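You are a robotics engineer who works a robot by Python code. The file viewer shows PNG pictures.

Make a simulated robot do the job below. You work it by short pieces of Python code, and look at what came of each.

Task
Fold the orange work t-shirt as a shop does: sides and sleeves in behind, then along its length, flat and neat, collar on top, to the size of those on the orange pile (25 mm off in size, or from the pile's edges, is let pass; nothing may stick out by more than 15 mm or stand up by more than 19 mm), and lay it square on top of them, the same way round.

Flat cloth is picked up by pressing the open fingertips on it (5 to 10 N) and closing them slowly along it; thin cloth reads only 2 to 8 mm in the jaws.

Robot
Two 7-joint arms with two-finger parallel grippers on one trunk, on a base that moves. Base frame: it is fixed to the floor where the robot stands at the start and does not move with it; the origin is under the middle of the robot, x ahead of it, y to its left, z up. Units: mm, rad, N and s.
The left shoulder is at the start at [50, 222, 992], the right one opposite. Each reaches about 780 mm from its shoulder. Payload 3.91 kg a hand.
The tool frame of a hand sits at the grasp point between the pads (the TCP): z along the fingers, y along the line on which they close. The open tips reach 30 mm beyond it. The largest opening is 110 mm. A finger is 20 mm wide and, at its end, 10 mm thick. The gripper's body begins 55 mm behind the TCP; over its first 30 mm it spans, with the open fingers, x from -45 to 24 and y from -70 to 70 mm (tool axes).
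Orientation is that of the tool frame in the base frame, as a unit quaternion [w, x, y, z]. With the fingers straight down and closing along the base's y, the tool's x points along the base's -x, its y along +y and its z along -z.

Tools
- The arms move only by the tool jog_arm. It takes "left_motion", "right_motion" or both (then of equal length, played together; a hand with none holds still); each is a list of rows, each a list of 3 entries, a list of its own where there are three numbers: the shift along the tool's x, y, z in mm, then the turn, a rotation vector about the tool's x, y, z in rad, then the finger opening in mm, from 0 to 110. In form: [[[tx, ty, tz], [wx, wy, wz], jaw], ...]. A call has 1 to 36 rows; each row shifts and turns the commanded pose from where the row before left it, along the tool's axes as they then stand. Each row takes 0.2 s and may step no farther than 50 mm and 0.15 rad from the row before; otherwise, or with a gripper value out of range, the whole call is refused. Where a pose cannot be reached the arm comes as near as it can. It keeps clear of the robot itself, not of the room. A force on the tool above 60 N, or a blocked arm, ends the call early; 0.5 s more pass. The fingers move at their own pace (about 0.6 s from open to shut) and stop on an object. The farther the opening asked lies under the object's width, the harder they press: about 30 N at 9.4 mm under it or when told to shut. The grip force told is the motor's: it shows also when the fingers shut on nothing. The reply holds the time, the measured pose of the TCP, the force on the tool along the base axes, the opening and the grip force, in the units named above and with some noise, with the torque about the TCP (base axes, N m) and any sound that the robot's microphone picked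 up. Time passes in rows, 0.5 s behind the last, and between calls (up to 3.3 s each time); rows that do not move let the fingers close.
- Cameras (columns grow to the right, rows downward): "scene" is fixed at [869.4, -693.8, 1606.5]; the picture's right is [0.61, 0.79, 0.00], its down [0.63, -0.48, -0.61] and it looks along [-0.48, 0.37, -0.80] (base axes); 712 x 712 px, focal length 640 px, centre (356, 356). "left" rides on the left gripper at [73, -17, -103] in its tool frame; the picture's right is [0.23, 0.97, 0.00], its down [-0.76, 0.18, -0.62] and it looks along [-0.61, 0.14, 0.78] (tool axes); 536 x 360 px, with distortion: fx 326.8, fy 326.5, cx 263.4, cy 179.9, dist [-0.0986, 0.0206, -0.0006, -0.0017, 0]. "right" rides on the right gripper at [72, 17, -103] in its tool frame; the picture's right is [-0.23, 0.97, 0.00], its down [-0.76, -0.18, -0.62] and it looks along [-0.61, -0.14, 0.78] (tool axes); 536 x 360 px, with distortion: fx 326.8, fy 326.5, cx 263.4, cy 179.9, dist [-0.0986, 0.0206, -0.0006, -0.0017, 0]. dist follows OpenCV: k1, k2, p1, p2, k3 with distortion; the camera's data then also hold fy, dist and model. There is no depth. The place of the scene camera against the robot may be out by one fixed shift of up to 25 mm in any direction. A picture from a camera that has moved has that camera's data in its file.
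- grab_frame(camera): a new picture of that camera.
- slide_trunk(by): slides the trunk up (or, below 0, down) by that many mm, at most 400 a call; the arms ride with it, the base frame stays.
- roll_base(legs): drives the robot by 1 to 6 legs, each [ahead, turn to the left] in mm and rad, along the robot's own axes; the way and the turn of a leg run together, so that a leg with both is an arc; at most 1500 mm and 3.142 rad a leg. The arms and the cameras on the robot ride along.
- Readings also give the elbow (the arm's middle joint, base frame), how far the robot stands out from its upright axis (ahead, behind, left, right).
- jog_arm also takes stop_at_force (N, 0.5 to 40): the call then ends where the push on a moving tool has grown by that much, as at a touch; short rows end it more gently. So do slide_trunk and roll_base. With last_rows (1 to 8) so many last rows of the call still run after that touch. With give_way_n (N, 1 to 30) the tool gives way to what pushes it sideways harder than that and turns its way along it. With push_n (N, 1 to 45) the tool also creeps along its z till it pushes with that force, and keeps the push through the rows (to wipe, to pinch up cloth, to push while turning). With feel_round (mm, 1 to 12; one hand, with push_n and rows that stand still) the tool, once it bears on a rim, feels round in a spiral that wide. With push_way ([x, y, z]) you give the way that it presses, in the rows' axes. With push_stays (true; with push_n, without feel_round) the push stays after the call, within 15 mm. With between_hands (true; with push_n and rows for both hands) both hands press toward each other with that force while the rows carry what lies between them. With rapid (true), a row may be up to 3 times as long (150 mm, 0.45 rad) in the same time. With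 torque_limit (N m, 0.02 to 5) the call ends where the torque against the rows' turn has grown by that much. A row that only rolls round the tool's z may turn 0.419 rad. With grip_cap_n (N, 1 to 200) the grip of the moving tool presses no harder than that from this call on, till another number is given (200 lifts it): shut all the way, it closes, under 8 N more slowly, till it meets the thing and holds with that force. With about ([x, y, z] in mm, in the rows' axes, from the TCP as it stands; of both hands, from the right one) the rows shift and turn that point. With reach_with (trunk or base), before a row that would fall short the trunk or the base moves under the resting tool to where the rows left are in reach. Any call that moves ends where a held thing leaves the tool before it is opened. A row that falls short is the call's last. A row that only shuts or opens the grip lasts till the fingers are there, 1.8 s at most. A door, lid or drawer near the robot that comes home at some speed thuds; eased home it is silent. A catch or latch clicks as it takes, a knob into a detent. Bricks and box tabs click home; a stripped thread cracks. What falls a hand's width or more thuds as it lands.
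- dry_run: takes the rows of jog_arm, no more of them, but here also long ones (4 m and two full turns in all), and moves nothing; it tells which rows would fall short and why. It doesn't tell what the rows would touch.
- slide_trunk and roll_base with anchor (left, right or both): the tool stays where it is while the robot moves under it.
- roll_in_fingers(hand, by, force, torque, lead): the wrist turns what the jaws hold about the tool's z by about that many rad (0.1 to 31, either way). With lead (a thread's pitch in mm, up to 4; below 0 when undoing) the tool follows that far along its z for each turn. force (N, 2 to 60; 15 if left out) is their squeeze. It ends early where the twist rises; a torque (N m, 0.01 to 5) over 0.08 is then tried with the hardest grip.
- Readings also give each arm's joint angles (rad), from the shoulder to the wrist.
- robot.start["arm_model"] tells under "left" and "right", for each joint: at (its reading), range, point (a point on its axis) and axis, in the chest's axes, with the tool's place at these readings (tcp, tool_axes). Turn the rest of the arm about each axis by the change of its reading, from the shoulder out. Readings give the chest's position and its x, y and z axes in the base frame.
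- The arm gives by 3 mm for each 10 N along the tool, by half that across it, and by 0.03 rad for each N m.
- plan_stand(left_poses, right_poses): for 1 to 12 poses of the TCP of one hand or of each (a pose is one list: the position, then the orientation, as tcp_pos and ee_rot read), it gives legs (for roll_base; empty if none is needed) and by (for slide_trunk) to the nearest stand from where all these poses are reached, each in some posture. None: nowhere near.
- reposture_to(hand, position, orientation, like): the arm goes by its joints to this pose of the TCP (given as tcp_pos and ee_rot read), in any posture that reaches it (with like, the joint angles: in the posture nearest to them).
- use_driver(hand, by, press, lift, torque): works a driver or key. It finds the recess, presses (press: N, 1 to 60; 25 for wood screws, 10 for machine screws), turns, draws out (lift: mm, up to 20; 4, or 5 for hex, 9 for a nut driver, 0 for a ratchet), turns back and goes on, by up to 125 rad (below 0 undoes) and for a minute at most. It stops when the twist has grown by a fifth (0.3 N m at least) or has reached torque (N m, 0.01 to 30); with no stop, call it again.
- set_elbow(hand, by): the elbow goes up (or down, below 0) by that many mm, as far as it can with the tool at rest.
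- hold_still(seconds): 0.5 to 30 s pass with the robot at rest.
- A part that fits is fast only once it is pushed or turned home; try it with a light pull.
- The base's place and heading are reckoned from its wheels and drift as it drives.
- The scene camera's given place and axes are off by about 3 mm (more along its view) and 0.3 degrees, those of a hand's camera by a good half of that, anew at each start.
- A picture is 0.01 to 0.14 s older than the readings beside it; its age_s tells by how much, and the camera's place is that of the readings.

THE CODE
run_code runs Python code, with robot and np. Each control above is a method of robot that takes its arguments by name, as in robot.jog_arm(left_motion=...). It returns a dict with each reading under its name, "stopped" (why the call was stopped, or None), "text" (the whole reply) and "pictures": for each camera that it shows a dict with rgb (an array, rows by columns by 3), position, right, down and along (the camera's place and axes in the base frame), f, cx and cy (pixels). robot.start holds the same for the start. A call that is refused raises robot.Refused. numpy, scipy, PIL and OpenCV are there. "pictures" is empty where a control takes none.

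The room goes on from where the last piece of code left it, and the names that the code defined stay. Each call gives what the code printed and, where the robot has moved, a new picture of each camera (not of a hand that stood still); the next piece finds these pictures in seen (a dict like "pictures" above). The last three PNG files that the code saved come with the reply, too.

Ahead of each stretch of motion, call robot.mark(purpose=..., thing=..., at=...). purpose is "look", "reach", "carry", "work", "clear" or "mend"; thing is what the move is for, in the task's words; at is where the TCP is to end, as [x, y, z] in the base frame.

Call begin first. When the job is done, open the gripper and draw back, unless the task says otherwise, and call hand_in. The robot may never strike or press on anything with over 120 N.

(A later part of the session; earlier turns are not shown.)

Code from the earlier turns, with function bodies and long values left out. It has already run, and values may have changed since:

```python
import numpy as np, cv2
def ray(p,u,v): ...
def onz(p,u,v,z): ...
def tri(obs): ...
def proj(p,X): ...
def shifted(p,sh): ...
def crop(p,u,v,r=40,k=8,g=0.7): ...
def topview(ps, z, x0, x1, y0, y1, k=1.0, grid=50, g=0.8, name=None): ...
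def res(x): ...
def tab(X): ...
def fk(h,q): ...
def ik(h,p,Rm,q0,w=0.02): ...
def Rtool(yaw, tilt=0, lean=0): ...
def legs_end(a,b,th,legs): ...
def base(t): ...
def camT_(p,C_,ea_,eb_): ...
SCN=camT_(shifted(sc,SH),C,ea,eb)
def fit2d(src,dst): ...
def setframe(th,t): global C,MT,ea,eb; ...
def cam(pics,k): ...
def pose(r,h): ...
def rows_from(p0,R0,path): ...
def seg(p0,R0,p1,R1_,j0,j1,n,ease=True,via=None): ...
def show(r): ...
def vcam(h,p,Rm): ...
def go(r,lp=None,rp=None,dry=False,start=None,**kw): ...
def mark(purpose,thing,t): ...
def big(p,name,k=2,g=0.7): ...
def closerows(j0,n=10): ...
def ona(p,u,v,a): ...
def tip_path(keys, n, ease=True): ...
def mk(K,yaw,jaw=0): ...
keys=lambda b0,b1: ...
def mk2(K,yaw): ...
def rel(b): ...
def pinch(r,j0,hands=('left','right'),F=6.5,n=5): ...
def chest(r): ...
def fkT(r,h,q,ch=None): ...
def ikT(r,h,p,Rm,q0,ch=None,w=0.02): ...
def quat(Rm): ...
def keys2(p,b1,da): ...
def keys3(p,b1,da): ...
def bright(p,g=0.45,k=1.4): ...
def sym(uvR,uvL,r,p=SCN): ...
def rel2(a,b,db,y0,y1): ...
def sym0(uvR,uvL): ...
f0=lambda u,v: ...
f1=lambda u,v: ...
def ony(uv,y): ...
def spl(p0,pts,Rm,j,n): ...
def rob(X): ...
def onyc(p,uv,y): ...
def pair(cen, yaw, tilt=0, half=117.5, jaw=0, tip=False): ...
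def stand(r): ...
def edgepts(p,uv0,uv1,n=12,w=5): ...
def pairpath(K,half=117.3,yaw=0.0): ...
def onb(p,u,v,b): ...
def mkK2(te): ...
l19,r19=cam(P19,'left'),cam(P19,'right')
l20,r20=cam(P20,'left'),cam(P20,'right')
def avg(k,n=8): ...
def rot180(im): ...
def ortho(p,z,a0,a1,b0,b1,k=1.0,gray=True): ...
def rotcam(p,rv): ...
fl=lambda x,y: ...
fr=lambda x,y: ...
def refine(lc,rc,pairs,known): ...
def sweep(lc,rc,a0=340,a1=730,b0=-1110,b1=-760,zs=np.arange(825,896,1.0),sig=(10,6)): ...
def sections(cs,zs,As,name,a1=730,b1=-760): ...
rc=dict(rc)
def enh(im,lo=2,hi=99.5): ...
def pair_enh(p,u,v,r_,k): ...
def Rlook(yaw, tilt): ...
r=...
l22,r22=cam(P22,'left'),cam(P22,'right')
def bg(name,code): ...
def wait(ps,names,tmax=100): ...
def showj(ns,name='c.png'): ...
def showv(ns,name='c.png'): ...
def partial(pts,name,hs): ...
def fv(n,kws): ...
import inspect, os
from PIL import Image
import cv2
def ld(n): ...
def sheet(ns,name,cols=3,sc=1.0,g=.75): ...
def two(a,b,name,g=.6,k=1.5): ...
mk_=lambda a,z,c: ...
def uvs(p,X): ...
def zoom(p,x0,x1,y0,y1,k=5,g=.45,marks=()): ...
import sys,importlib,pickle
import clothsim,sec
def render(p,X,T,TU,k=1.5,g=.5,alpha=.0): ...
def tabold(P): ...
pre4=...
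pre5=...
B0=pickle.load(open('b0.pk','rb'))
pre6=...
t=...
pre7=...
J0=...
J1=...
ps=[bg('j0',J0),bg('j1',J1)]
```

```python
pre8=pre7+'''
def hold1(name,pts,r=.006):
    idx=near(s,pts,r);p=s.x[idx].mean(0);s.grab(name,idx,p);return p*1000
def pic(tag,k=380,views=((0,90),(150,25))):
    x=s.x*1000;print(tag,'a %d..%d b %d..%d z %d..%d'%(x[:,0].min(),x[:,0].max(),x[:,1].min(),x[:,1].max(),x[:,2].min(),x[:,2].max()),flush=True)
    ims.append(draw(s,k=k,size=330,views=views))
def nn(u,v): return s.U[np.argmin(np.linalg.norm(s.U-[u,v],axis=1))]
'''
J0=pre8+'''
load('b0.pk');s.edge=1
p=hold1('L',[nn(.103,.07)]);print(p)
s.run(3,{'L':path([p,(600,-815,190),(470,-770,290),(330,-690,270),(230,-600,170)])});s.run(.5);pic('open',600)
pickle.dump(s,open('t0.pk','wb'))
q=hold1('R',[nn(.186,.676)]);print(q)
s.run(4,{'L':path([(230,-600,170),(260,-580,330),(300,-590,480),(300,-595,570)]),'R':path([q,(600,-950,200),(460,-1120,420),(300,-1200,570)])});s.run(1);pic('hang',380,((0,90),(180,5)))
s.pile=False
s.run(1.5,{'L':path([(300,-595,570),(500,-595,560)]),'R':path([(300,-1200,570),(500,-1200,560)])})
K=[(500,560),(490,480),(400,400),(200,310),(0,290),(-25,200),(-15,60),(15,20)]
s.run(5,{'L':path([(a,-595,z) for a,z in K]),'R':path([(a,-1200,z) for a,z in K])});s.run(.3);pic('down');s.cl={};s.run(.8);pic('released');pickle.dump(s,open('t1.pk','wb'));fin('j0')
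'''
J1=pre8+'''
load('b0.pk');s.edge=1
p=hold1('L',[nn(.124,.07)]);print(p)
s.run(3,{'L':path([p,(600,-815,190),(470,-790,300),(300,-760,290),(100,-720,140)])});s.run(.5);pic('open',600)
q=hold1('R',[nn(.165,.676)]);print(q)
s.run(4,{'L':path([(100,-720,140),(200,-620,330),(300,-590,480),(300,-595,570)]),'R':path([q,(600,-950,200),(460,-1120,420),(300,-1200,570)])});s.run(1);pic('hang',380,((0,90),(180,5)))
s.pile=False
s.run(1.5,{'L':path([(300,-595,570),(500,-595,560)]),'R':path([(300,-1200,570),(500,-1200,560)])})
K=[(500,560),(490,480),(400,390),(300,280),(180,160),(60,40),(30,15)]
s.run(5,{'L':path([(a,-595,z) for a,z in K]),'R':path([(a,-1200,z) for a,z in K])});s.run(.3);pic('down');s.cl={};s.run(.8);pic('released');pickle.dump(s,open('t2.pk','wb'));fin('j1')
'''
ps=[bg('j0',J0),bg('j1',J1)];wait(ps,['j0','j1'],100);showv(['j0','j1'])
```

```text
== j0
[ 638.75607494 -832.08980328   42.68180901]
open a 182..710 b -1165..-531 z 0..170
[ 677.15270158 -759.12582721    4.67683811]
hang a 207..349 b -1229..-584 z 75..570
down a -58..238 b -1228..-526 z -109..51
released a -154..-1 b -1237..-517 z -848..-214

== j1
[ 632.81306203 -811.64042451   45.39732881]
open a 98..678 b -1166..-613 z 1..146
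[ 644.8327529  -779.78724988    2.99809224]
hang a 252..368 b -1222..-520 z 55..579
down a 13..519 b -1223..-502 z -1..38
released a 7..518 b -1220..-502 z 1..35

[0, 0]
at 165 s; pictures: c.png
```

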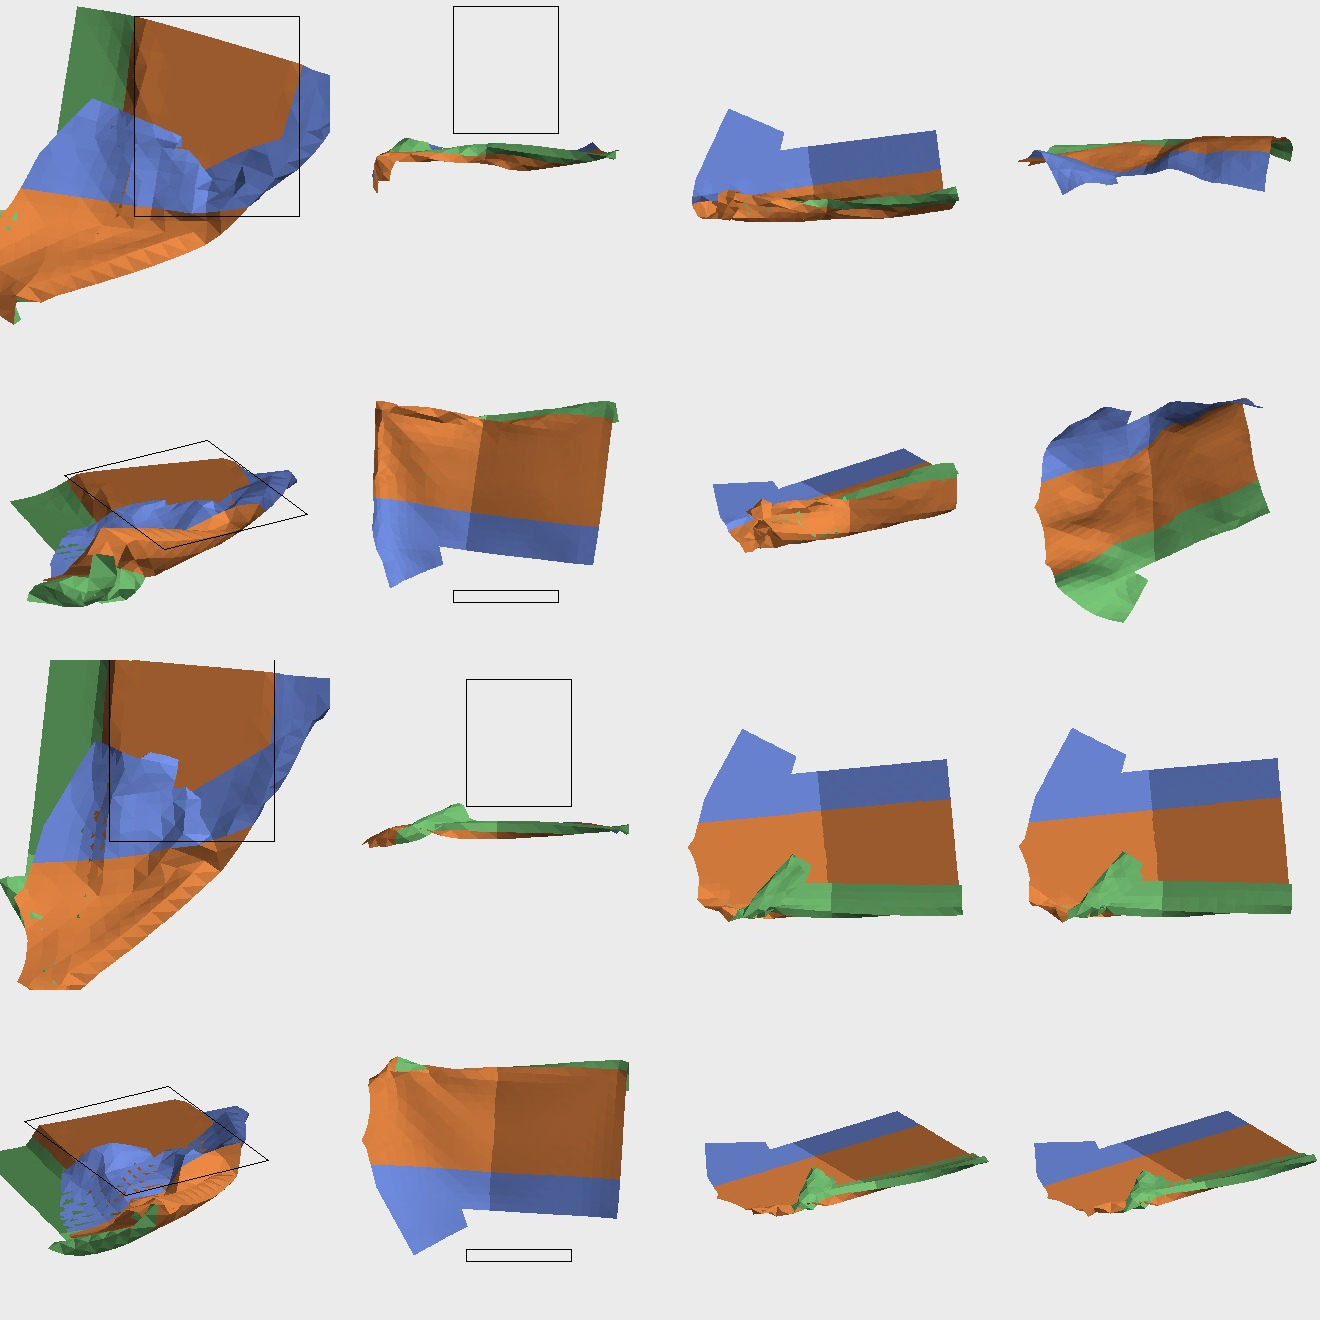

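```python
J0=pre8+'''
load('b0.pk')
p=hold('c',near(s,[nn(.103,.07),nn(-.103,.07)],.004));print(p)
s.run(4,Q([(p[0],p[2]),(600,190),(500,330),(430,500),(400,690)]));s.run(1);s.pile=False;pic('hang',400,((0,90),(0,10)));pickle.dump(s,open('h2.pk','wb'))
s.run(5,Q([(400,690),(420,630),(520,540),(750,330),(950,130),(1080,25)]));s.run(.3);s.cl={};s.run(.7);pic('laid',400,((0,90),(0,-90)));pickle.dump(s,open('u0.pk','wb'))
s=pickle.load(open('h2.pk','rb'))
s.run(5,{'c':path([(400,-935,690),(420,-935,630),(520,-950,540),(750,-1040,340),(880,-1090,250),(980,-1020,140),(1060,-935,25)])});s.run(.3);s.cl={};s.run(.7);pic('laid side',400,((0,90),(0,-90)));fin('j0')
'''
J1=pre8+'''
load('b0.pk')
p=hold('c',near(s,[nn(.124,.07),nn(-.124,.07)],.004));print(p)
s.run(4,Q([(p[0],p[2]),(600,190),(500,330),(430,500),(400,690)]));s.run(1);s.pile=False;pic('hang',400,((0,90),(0,10)));pickle.dump(s,open('h3.pk','wb'))
s.run(5,Q([(400,690),(420,630),(520,540),(750,330),(950,130),(1080,25)]));s.run(.3);s.cl={};s.run(.7);pic('laid',400,((0,90),(0,-90)))
s=pickle.load(open('h3.pk','rb'))
s.run(5,Q([(400,690),(380,630),(280,540),(50,330),(-150,130),(-280,25)]));s.run(.3);s.cl={};s.run(.7);pic('laid FD',400,((0,90),(0,-90)));fin('j1')
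'''
ps=[bg('j0',J0),bg('j1',J1)];wait(ps,['j0','j1'],100);showv(['j0','j1'])
```

```text
== j0
[ 638.77429178 -935.           42.72072221]
hang a 340..495 b -1123..-748 z 49..694
laid a 455..1150 b -1170..-686 z 0..35
laid side a 438..1149 b -1252..-757 z 0..35

== j1
[ 632.8274506  -935.           45.39693861]
hang a 351..468 b -1152..-717 z 58..726
laid a 460..1156 b -1182..-687 z 1..30
laid FD a -359..337 b -1182..-686 z 0..37

[0, 0]
at 165 s; pictures: c.png
```

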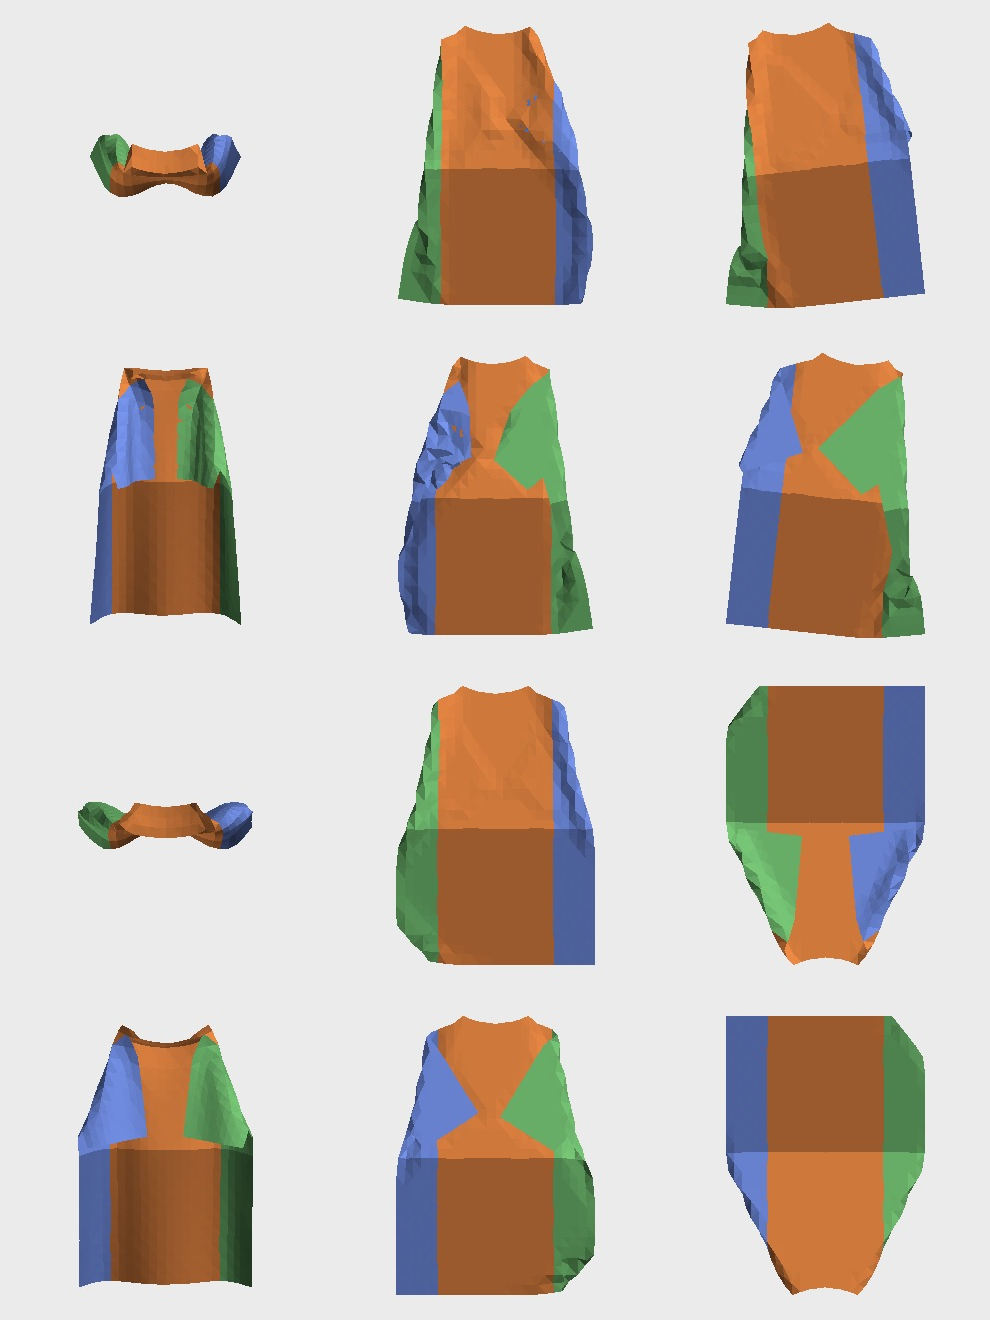

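```python
print(chest(r));print(stand(r))
o=ikT(r,'left',*pose(r,'left'),r['left_joint angles']);print(o)
print(fkT(r,'left',r['left_joint angles']))
AMl=robot.start['arm_model']
for h in('left','right'):
    print(h,[ (np.round(j['at'],2),np.round(j['range'],2).tolist(),np.round(j['point']).tolist(),np.round(j['axis'],2).tolist()) for j in AMl[h]['joints']] if 'joints' in AMl[h] else AMl[h])
import dis
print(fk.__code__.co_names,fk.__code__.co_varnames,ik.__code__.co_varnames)
print(np.round(Rtool(0),2),np.round(Rtool(0,.8),2),np.round(Rtool(0,0,.3),2),np.round(Rlook(0,.4),2),sep='\n')
for uv in((350,205),(345,182),(75,245),(305,207),(625,150),(75,228)): print(uv,np.round(onz(SCN,*uv,0)))
print([np.round(onz(SCN,*uv,800)) for uv in((612,550),(700,440),(712,700))])
for n in ['R5','R7','R9','R11','R14','R15','R18','R20']:
    R_=globals()[n];print(n,R_['left_joint angles'],R_['right_joint angles'],R_['chest position'][2])
```

```text
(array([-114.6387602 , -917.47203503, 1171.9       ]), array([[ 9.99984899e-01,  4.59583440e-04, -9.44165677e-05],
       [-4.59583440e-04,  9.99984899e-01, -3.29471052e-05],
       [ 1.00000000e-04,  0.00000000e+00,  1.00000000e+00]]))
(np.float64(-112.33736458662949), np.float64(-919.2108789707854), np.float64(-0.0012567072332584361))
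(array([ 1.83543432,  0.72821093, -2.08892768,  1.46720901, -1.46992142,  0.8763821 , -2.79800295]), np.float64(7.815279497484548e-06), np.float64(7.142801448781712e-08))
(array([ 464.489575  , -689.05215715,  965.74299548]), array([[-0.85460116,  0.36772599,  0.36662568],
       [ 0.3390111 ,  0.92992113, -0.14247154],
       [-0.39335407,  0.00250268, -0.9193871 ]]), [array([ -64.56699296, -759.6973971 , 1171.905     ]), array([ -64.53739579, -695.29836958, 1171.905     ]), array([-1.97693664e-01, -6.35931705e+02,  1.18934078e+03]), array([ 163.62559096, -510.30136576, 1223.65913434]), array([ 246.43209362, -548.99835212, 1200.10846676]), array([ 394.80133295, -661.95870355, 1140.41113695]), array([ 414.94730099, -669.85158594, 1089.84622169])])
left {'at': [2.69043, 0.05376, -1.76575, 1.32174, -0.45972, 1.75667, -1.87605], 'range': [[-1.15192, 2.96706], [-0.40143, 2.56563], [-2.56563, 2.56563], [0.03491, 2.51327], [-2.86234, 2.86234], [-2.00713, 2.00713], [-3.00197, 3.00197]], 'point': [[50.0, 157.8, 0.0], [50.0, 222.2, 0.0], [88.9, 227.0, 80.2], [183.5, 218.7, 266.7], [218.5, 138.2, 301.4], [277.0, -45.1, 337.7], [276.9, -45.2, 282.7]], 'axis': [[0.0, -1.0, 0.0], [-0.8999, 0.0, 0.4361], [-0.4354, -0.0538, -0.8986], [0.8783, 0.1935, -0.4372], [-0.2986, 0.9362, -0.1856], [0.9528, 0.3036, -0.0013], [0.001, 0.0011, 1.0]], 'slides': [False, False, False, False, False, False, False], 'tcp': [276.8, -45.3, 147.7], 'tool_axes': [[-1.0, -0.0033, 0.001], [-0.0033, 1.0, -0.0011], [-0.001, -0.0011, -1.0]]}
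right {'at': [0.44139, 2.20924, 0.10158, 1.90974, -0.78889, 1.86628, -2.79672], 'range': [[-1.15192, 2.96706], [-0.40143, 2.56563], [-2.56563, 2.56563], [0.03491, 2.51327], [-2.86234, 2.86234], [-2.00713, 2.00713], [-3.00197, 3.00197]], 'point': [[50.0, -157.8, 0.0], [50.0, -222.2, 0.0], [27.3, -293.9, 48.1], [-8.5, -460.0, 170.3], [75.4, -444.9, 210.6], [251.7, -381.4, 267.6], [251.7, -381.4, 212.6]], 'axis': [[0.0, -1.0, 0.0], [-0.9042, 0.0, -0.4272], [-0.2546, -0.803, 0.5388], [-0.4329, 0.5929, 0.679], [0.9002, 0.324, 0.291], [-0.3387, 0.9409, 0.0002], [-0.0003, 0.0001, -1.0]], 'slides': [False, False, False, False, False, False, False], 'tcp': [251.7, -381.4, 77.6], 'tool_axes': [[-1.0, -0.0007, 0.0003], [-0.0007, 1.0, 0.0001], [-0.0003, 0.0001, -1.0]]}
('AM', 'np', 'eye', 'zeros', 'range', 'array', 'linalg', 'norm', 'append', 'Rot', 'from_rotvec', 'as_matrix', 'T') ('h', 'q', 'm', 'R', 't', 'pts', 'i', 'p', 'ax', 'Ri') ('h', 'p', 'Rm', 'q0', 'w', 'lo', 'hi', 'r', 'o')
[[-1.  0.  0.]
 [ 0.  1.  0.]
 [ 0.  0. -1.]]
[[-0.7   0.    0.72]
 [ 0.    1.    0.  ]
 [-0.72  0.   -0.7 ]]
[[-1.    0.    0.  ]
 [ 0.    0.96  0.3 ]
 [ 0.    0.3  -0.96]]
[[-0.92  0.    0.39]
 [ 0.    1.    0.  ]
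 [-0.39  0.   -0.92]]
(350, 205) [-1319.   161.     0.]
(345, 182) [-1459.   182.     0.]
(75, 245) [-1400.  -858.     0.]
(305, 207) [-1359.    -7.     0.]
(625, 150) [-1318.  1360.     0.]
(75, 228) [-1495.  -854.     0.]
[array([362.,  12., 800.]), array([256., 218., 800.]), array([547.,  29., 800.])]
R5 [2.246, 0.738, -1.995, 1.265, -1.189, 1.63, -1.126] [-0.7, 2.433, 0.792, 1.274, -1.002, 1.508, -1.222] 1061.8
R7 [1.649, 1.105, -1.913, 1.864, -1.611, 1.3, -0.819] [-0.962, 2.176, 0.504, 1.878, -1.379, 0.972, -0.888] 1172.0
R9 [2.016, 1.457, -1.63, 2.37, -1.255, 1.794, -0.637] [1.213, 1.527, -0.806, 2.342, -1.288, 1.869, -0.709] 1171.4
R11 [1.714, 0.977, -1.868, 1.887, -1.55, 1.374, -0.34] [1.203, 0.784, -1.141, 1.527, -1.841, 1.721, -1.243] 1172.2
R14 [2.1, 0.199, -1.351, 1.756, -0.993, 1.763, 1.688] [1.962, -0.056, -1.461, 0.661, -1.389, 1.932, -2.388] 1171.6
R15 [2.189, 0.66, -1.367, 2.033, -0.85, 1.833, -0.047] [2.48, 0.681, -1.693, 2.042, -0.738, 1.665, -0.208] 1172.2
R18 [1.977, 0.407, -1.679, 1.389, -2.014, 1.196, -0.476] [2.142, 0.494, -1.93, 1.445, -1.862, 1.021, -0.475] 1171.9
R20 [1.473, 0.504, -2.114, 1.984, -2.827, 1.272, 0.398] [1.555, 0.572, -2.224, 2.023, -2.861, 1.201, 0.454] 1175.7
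at 165 s; pictures: none, as the robot has not moved
```

```python
def gridim(p,x0,x1,y0,y1,k=4,g=.55):
    im=zoom(p,x0,x1,y0,y1,k,g).copy()
    for u in range((x0//20+1)*20,x1,20): cv2.line(im,(int((u-x0+.5)*k),0),(int((u-x0+.5)*k),8),(0,255,255),1);cv2.putText(im,str(u),(int((u-x0)*k)-10,22),0,.4,(0,255,255))
    for v in range((y0//20+1)*20,y1,20): cv2.line(im,(0,int((v-y0+.5)*k)),(8,int((v-y0+.5)*k)),(0,255,255),1);cv2.putText(im,str(v),(10,int((v-y0)*k)+6),0,.4,(0,255,255))
    return im
Image.fromarray(np.hstack([gridim(rc,170,330,60,260,4),gridim(r22,190,350,30,230,4)])).save('t1.png')
Image.fromarray(np.hstack([gridim(r20,330,536,0,200,4),gridim(r19,130,336,0,200,4)])).save('t2.png')
print(np.round(rc['position']),np.round(r22['position']))
```

```text
[  163. -1037.  1246.] [  347. -1180.  1125.]
at 165 s; pictures: t1.png, t2.png
```

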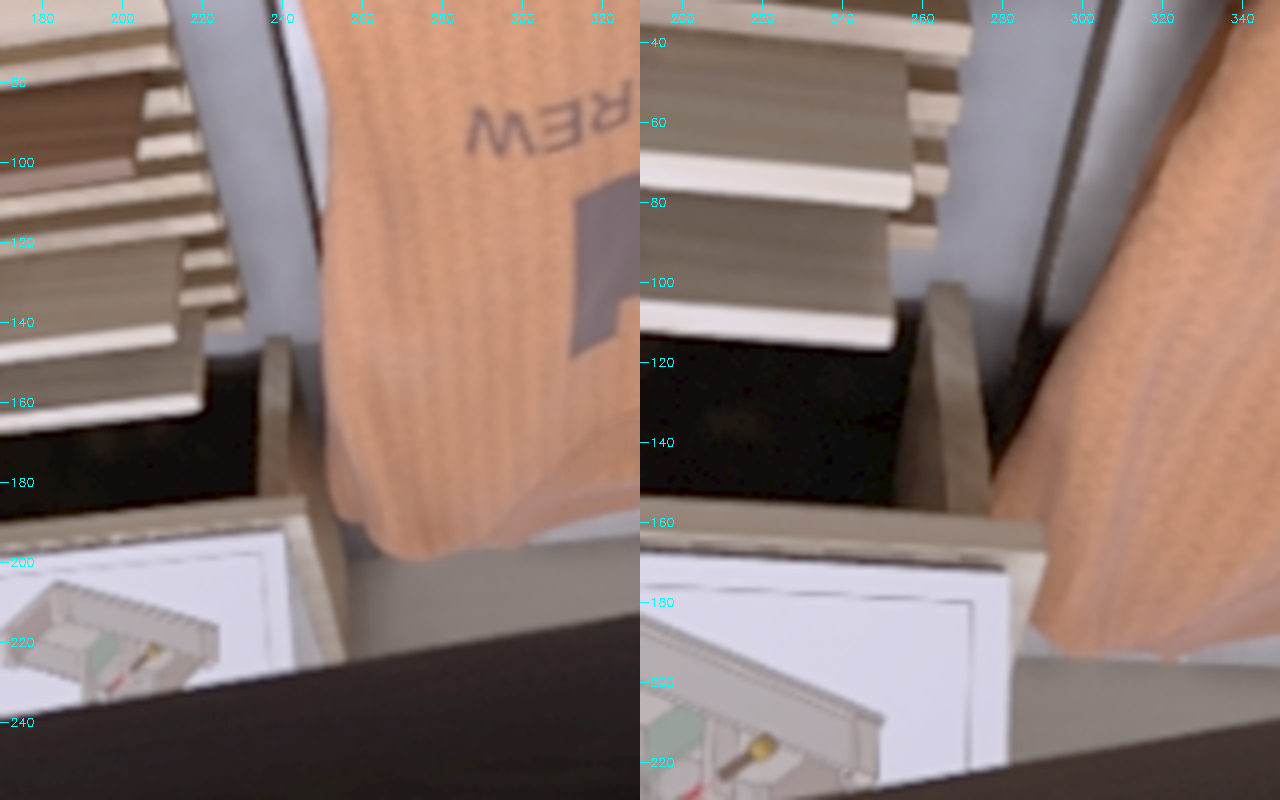

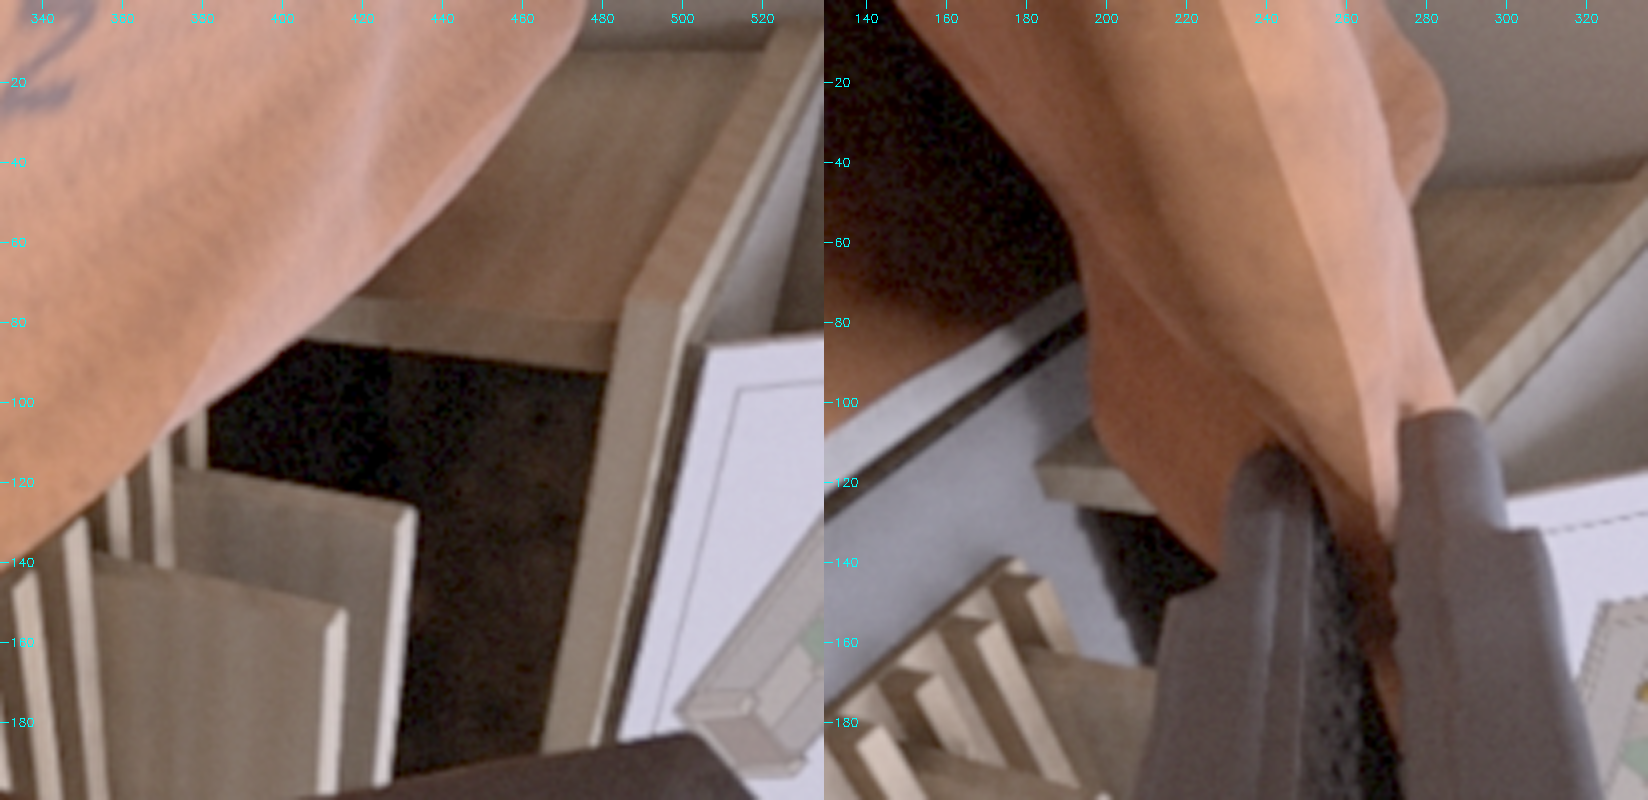

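```python
for n,obs in (('shelf front-left top',[(rc,245.5,188),(r22,291,167.5),(r20,500,74.5)]),('shelf front-left bottom',[(rc,245.5,183.5),(r22,289.5,159.5),(r20,486,73.5)]),('leg foot',[(rc,242,144),(r22,271,101)]),('card corner',[(rc,240.5,192),(r22,281.5,172),(r20,506,86)]),('board2 top',[(rc,220,162),(r22,253,116),(r20,433.5,126)]),('board1 top',[(rc,213,144),(r22,257.5,81),(r20,416,151.5)])):
    print(n,tri(obs))
```

```text
shelf front-left top (array([  577.56173314, -1107.03933855,   918.26313765]), [1.8, 0.2, 1.7])
shelf front-left bottom (array([  577.70926152, -1107.35788223,   908.19216267]), [1.4, 0.3, 1.7])
leg foot (array([  587.03487802, -1117.60484681,   803.4279139 ]), [0.2, 0.2])
card corner (array([  579.14856294, -1116.27451059,   923.81963554]), [1.0, 0.5, 1.4])
board2 top (array([  550.85958201, -1146.4124848 ,   878.84902726]), [0.8, 0.1, 1.0])
board1 top (array([  510.89077061, -1147.72204199,   878.17923268]), [2.1, 0.5, 1.7])
at 165 s; pictures: none, as the robot has not moved
```

```python
print([n for n in sorted(os.listdir('pics')) if n.endswith('png')][:12])
Image.fromarray(np.hstack([ld('000_scene'),ld('096_scene')])).save('t1.png')
sheet(['000_left','000_right','002_left','002_right','004_left','004_right'] if os.path.exists('pics/002_left.png') else ['000_left','000_right','004_left','004_right','006_left','006_right'],'t2.png',g=.5)
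sheet(['096_left','096_right','098_left','098_right','100_left','100_right'],'t3.png',g=.45)
print(robot.start['text'][:1500])
```

```text
['000_left.png', '000_right.png', '000_scene.png', '001_left.png', '001_right.png', '001_scene.png', '004_left.png', '004_right.png', '004_scene.png', '006_left.png', '006_right.png', '006_scene.png']
clock: 0.0
left_tcp_pos: [276.8, -45.3, 1140.0]
left_ee_rot: [-0.001, -0.002, 1.0, -0.001]
left_force: [0.0, 0.0, 0.0]
left_wrist_torque: [0.0, 0.0, 0.0]
left_finger_gap: 109.9
left_finger_force: 0.0
left_joint angles: [2.69, 0.054, -1.766, 1.321, -0.459, 1.758, -1.876]
left_elbow: [184.0, 219.0, 1259.0]
right_tcp_pos: [251.7, -381.4, 1069.9]
right_ee_rot: [0.0, 0.0, 1.0, 0.0]
right_force: [0.0, 0.0, 0.0]
right_wrist_torque: [0.0, 0.0, 0.0]
right_finger_gap: 109.9
right_finger_force: 0.1
right_joint angles: [0.442, 2.21, 0.101, 1.909, -0.789, 1.866, -2.796]
right_elbow: [-8.0, -460.0, 1163.0]
trunk travel left (down, up): [-234.0, 248.0]
robot x, y, heading: [-1.7, 2.5, 0.003]
stands out: [320.0, 290.0, 290.0, 530.0]
chest position: [-0.0, 0.0, 992.3]
chest axes: [[1.0, 0.0, 0.0], [0.0, 1.0, 0.0], [0.0, 0.0, 1.0]]
at 165 s; pictures: t1.png, t2.png, t3.png
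```

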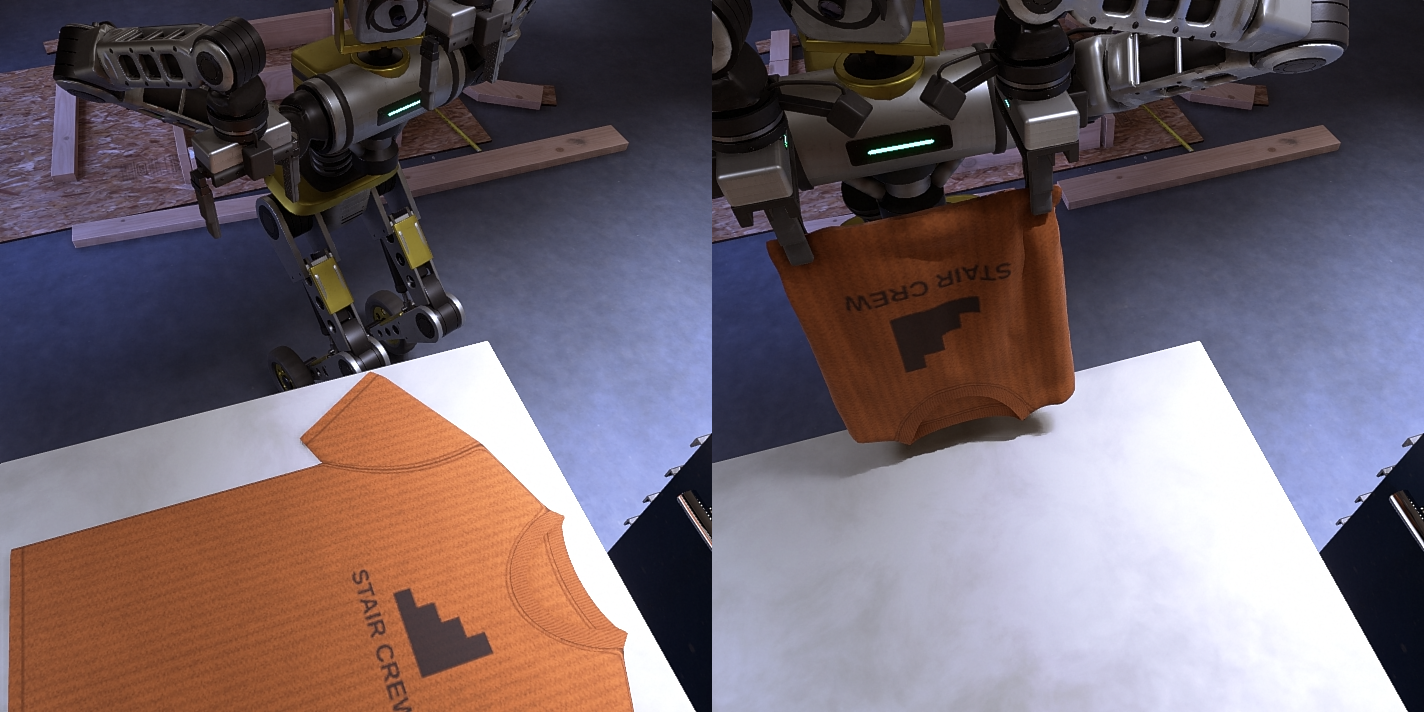

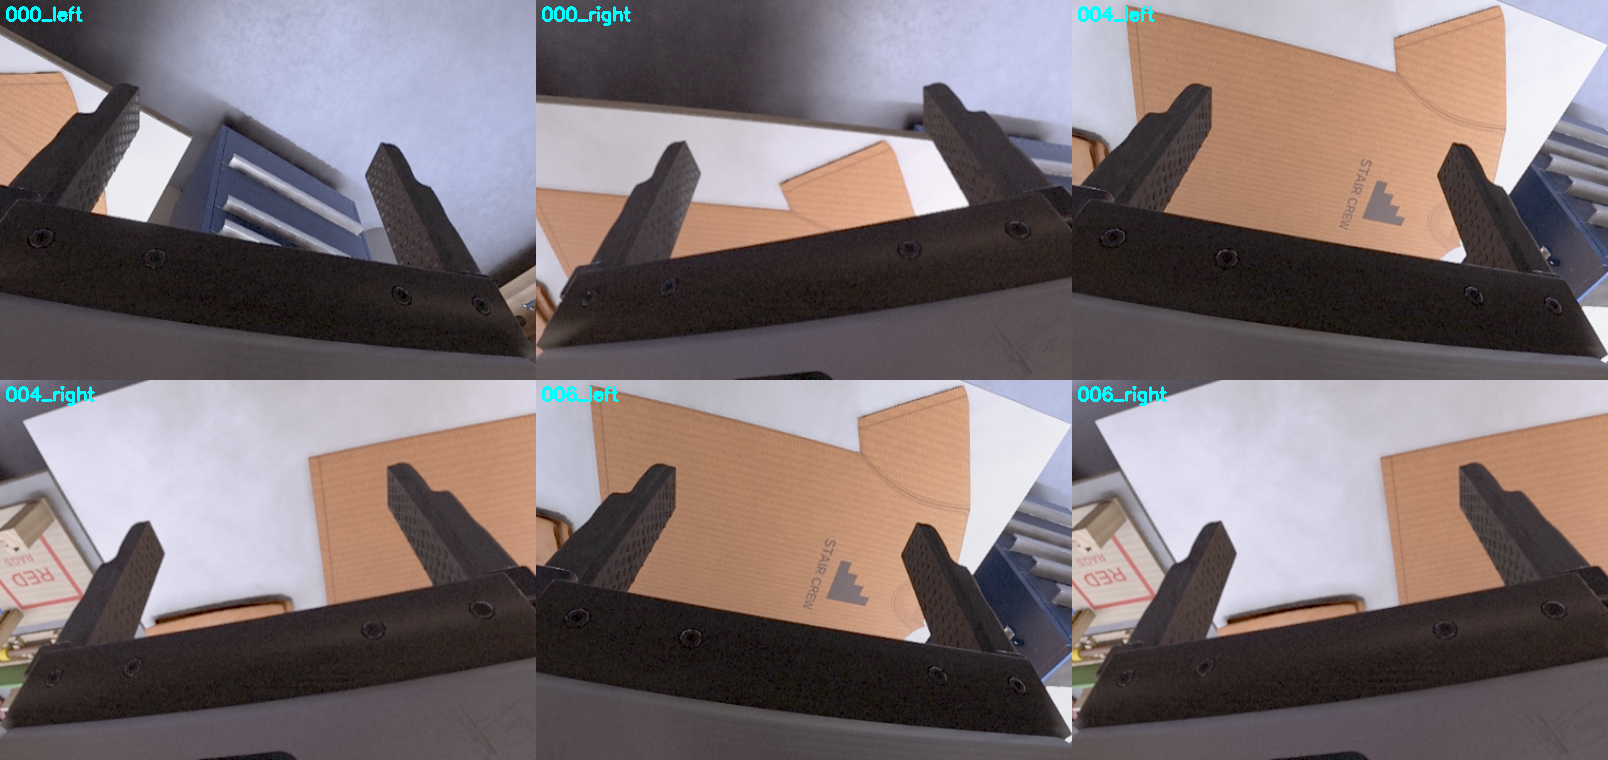

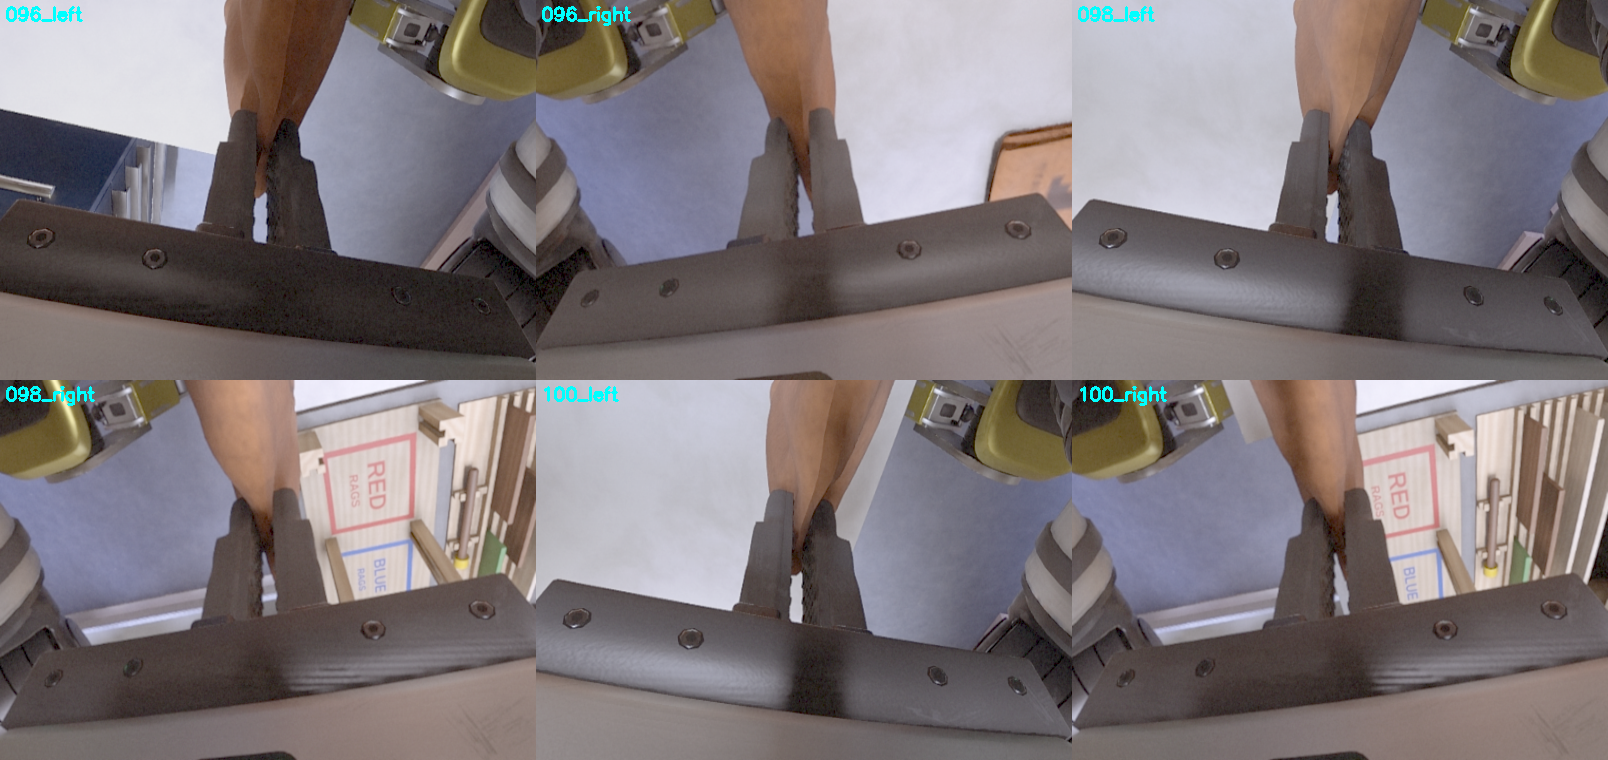

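```python
pre9=pre8+'''
def layv(K,tag,st='h2.pk',dur=4.5):
    global s
    s=pickle.load(open(st,'rb'))
    s.run(dur,{'c':path([(400+da,-935+db,z,0,0,yw) for da,db,z,yw in K])});s.run(.2);s.cl={};s.run(.6);pic(tag,480,((0,90),(0,-90)))
    g=lambda u,v:np.round(s.x[np.argmin(np.linalg.norm(s.U-[u,v],axis=1))]*1000-[400,-935,0]).astype(int).tolist()
    print('  Rsh',g(-.145,.06),'Rhem',g(-.145,.676),'Lsh',g(.145,.06),'Lhem',g(.145,.676))
'''
J0=pre9+'''
layv([(0,0,690,0),(15,15,630,0),(110,100,480,.1),(220,220,290,.2),(300,330,110,.25),(310,420,25,.25)],'A')
layv([(0,0,690,0),(20,5,630,0),(150,40,480,0),(280,80,290,0),(350,150,120,0),(350,380,25,0)],'B');fin('j0')
'''
J1=pre9+'''
layv([(0,0,690,0),(20,10,630,.3),(130,80,480,.4),(250,170,290,.4),(330,260,130,.4),(290,450,25,.4)],'C')
layv([(0,0,690,0),(20,0,630,0),(150,0,480,0),(280,-20,290,0),(360,10,120,0),(370,250,25,0)],'D');fin('j1')
'''
ps=[bg('j0',J0),bg('j1',J1)];wait(ps,['j0','j1'],100)
Image.fromarray(np.hstack([np.array(Image.open(n+'.jpg')) for n in('j0','j1')])).save('c.png')
```

```text
== j0
A a 347..826 b -1079..-401 z 0..57
  Rsh [366, 349, 12] Rhem [7, -54, 7] Lsh [277, 486, 5] Lhem [-29, 223, 4]
B a 322..835 b -1073..-455 z 0..73
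  Rsh [357, 303, 8] Rhem [66, -41, 11] Lsh [365, 451, 9] Lhem [-40, 226, 5]

== j1
C a 298..843 b -1102..-350 z 0..46
  Rsh [414, 427, 9] Rhem [122, -91, 1] Lsh [258, 518, 1] Lhem [-56, 99, 1]
D a 347..838 b -1092..-589 z 0..63
  Rsh [377, 117, 4] Rhem [37, -107, 7] Lsh [347, 314, 5] Lhem [-33, 169, 29]

[0, 0]
at 165 s; pictures: c.png
```

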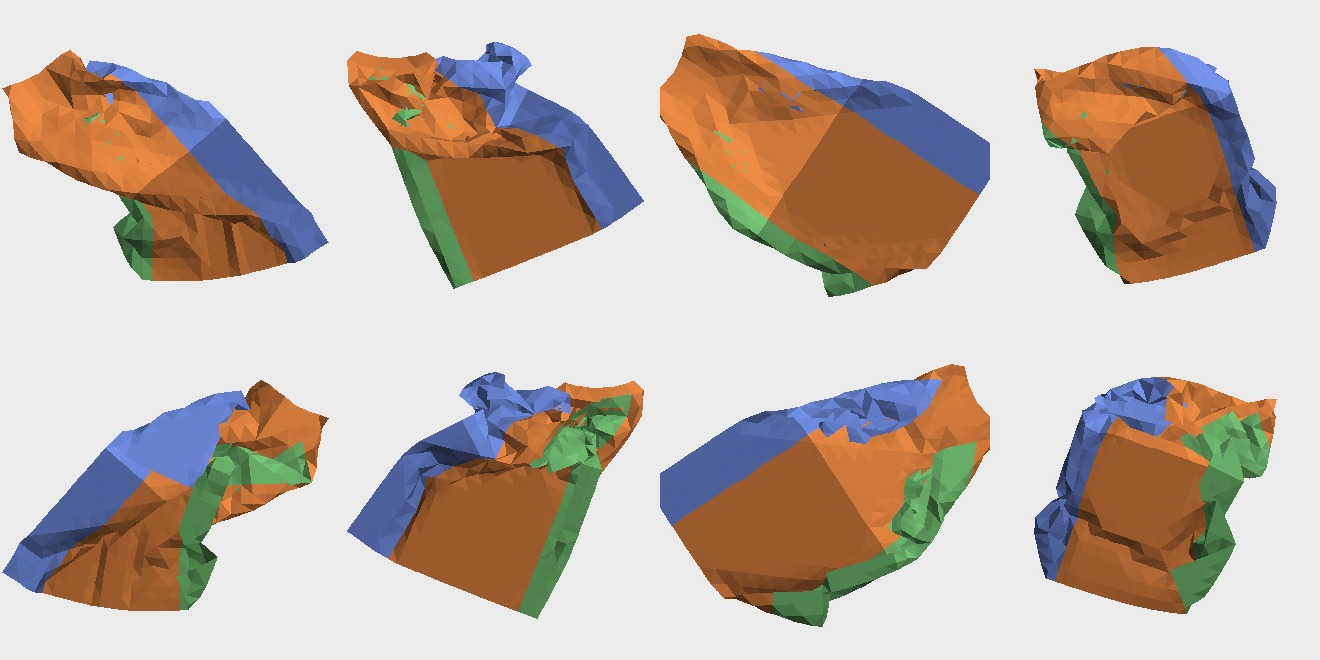

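```python
preA=pre8+'''
def g(u,v): return np.round(s.x[np.argmin(np.linalg.norm(s.U-[u,v],axis=1))]*1000).astype(int).tolist()
def tri3(u,v):
    d=np.linalg.norm(s.U-[u,v],axis=1);return np.argsort(d)[:3]
def hold3(name,u,v):
    idx=tri3(u,v);p=s.x[idx].mean(0);s.grab(name,idx,p);return p*1000
def Topen(K,dur=4.5):
    load('b0.pk');s.edge=1
    p=hold3('L',.113,.08)
    s.run(dur,{'L':path([tuple(p)+(0,0,0)]+[(a,b,z,0,0,y) for a,b,z,y in K])});s.run(.4);pic('open',430,((0,90),(150,30)));print('  hem',g(.186,.676),g(.248,.7),g(.103,.676))
def Tlay(K,yH):
    s.cl['L']=(s.cl['L'][0],s.cl['L'][1]);y=K[-1][3];pl=K[-1][:3]
    q=hold3('R',.2,.67)
    s.run(3.5,{'L':path([pl+(0,0,y),(250,-420,330,0,0,y),(330,-595,570,0,0,y)]),'R':path([tuple(q)+(0,0,0),(q[0]-30,q[1]-100,250,0,0,yH/2),(330,-1180,570,0,0,yH)])});s.run(.8);s.pile=False;pic('hang',380,((0,90),(180,5)))
    KK=[(330,570),(480,560),(470,480),(430,400),(320,290),(200,170),(90,50),(60,15)]
    s.run(5,{'L':path([(a,-595,z,0,0,y) for a,z in KK]),'R':path([(a,-1180,z,0,0,yH) for a,z in KK])});s.cl={};s.run(.7);pic('released',400,((0,90),(0,-90)))
'''
J0=preA+'''
K=[(590,-815,190,0),(460,-770,290,-.5),(310,-660,280,-1.3),(190,-480,200,-2.3),(130,-300,120,-3.2)]
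Topen(K);Tlay(K,-.5);pickle.dump(s,open('t1.pk','wb'));fin('j0')
'''
J1=preA+'''
K=[(590,-800,190,0),(480,-720,290,.4),(350,-600,280,.9),(240,-450,200,1.3),(180,-300,120,1.57)]
Topen(K);Tlay(K,-.5);pickle.dump(s,open('t2.pk','wb'));fin('j1')
'''
ps=[bg('j0',J0),bg('j1',J1)];wait(ps,['j0','j1'],100);showv(['j0','j1'])
```

```text
== j0
open a 96..602 b -948..-292 z 0..132
  hem [540, -649, 1] [602, -626, 1] [477, -703, 1]
hang a 251..394 b -1216..-523 z 78..589
released a -5..482 b -1207..-479 z -14..55

== j1
open a 160..657 b -957..-228 z 0..122
  hem [598, -624, 1] [658, -594, 1] [543, -686, 1]
hang a 236..371 b -1213..-559 z 134..571
released a 41..446 b -1213..-584 z 0..56

[0, 0]
at 165 s; pictures: c.png
```

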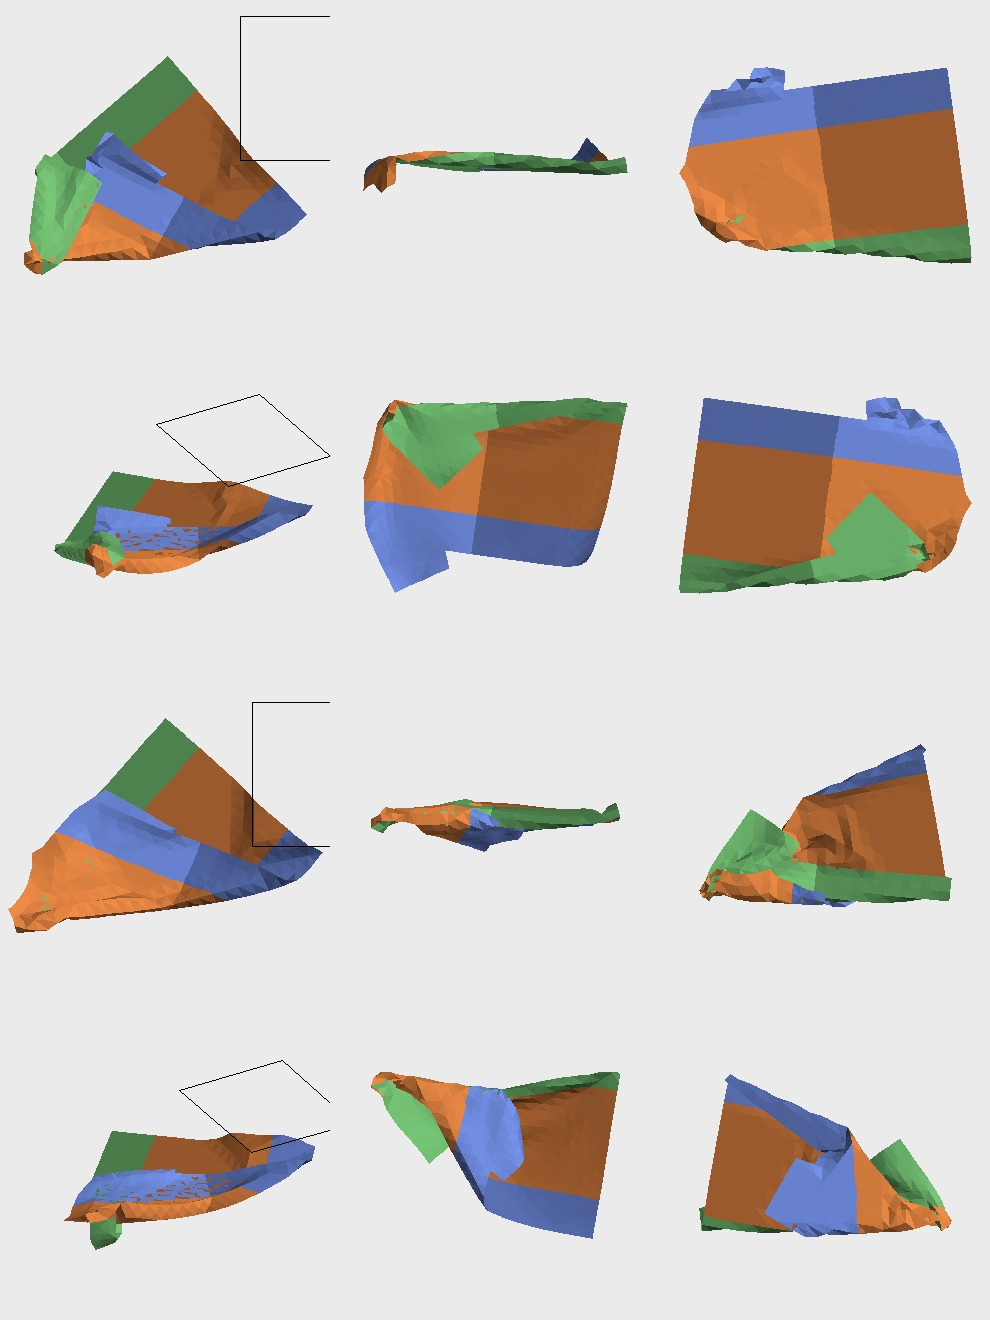

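```python
preB=preA+'''
def runb(dur,paths):
    balls={}
    for n,f in paths.items():
        for k,h in enumerate((.03,.055,.08,.11)): balls[n+str(k)]=(lambda u,f=f,h=h:(f(u)[0]+[0,0,h],.014))
    s.run(dur,paths,balls)
def both(K,bl,br,yl=0,yr=0): return {'L':path([(a,bl,z,0,0,yl) for a,z in K]),'R':path([(a,br,z,0,0,yr) for a,z in K])}
def line(u,vs=(.06,.675)):
    p=hold1('L',[nn(u,vs[0])],.003);q=hold1('R',[nn(u,vs[1])],.003);print('  line',np.round(p),np.round(q));return p,q
def chain(y1,y2,tag):
    global s
    load('b0.pk');s.edge=1
    p=hold3('L',.113,.09)
    K=[(580,-820,190,0),(440,-790,290,.25),(280,-730,280,.55),(130,-620,220,.8),(0,-450,150,1)]
    runb(4.5,{'L':path([tuple(p)+(0,0,0)]+[(a,b,z,0,0,y*y1) for a,b,z,y in K])});s.run(.4);pic('open',430,((0,90),(150,30)));print('  hem',g(.186,.676),g(.248,.7),g(.103,.676))
    q=hold3('R',.2,.67)
    runb(3.5,{'L':path([(0,-450,150,0,0,y1),(150,-520,380,0,0,(y1+y2)/2),(300,-595,570,0,0,y2)]),'R':path([tuple(q)+(0,0,0),(q[0]-50,q[1]-150,280,0,0,-.4),(300,-1180,570,0,0,-.9)])});s.run(.8);s.pile=False
    runb(5,both([(300,570),(490,560),(480,480),(430,400),(320,290),(200,170),(110,70),(70,15)],-595,-1180,y2,-.9));s.cl={};s.run(.7);pic('spread',400,((0,90),(0,-90)));pickle.dump(s,open('sp_%s.pk'%tag,'wb'))
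    p,q=line(-.1447);c=(p[1]+q[1])/2;h=np.linalg.norm(p-q)/2
    s.run(3.5,{'L':path([p,(p[0]-60,c+h,150),(100,c+h,330),(-40,c+h,380)]),'R':path([q,(q[0]-60,c-h,150),(100,c-h,330),(-40,c-h,380)])});s.run(.8);pic('hangR',380,((90,5),(180,5)))
    s.run(4,both([(-40,380),(-20,290),(60,260),(120,215),(220,120),(300,40),(330,12)],c+h,c-h));s.cl={};s.run(.6);pic('F1',400,((0,90),(0,-90)));pickle.dump(s,open('f1_%s.pk'%tag,'wb'))
'''
ps=[bg('j0',preB+"chain(-1.7,-2.8,'a');fin('j0')"),bg('j1',preB+"chain(-1.0,-1.6,'b');fin('j1')")];wait(ps,['j0','j1'],110);showv(['j0','j1'])
```

```text
== j0
open a -27..518 b -1011..-367 z 1..155
  hem [467, -628, 1] [519, -586, 1] [426, -699, 1]
spread a 37..526 b -1209..-493 z 0..44
  line [ 280. -524.    6.] [ 3.640e+02 -1.132e+03  1.000e+00]
hangR a -71..61 b -1162..-479 z -60..380
F1 a -10..322 b -1171..-463 z -225..28

== j1
open a -14..513 b -1012..-365 z 0..171
  hem [462, -627, 1] [514, -586, 1] [421, -699, 1]
spread a 44..481 b -1205..-561 z 0..52
  line [ 246. -629.    1.] [ 3.75e+02 -1.13e+03  1.00e+00]
hangR a -118..41 b -1194..-617 z -90..381
F1 a -64..317 b -1203..-587 z -172..68

[0, 0]
at 165 s; pictures: c.png
```

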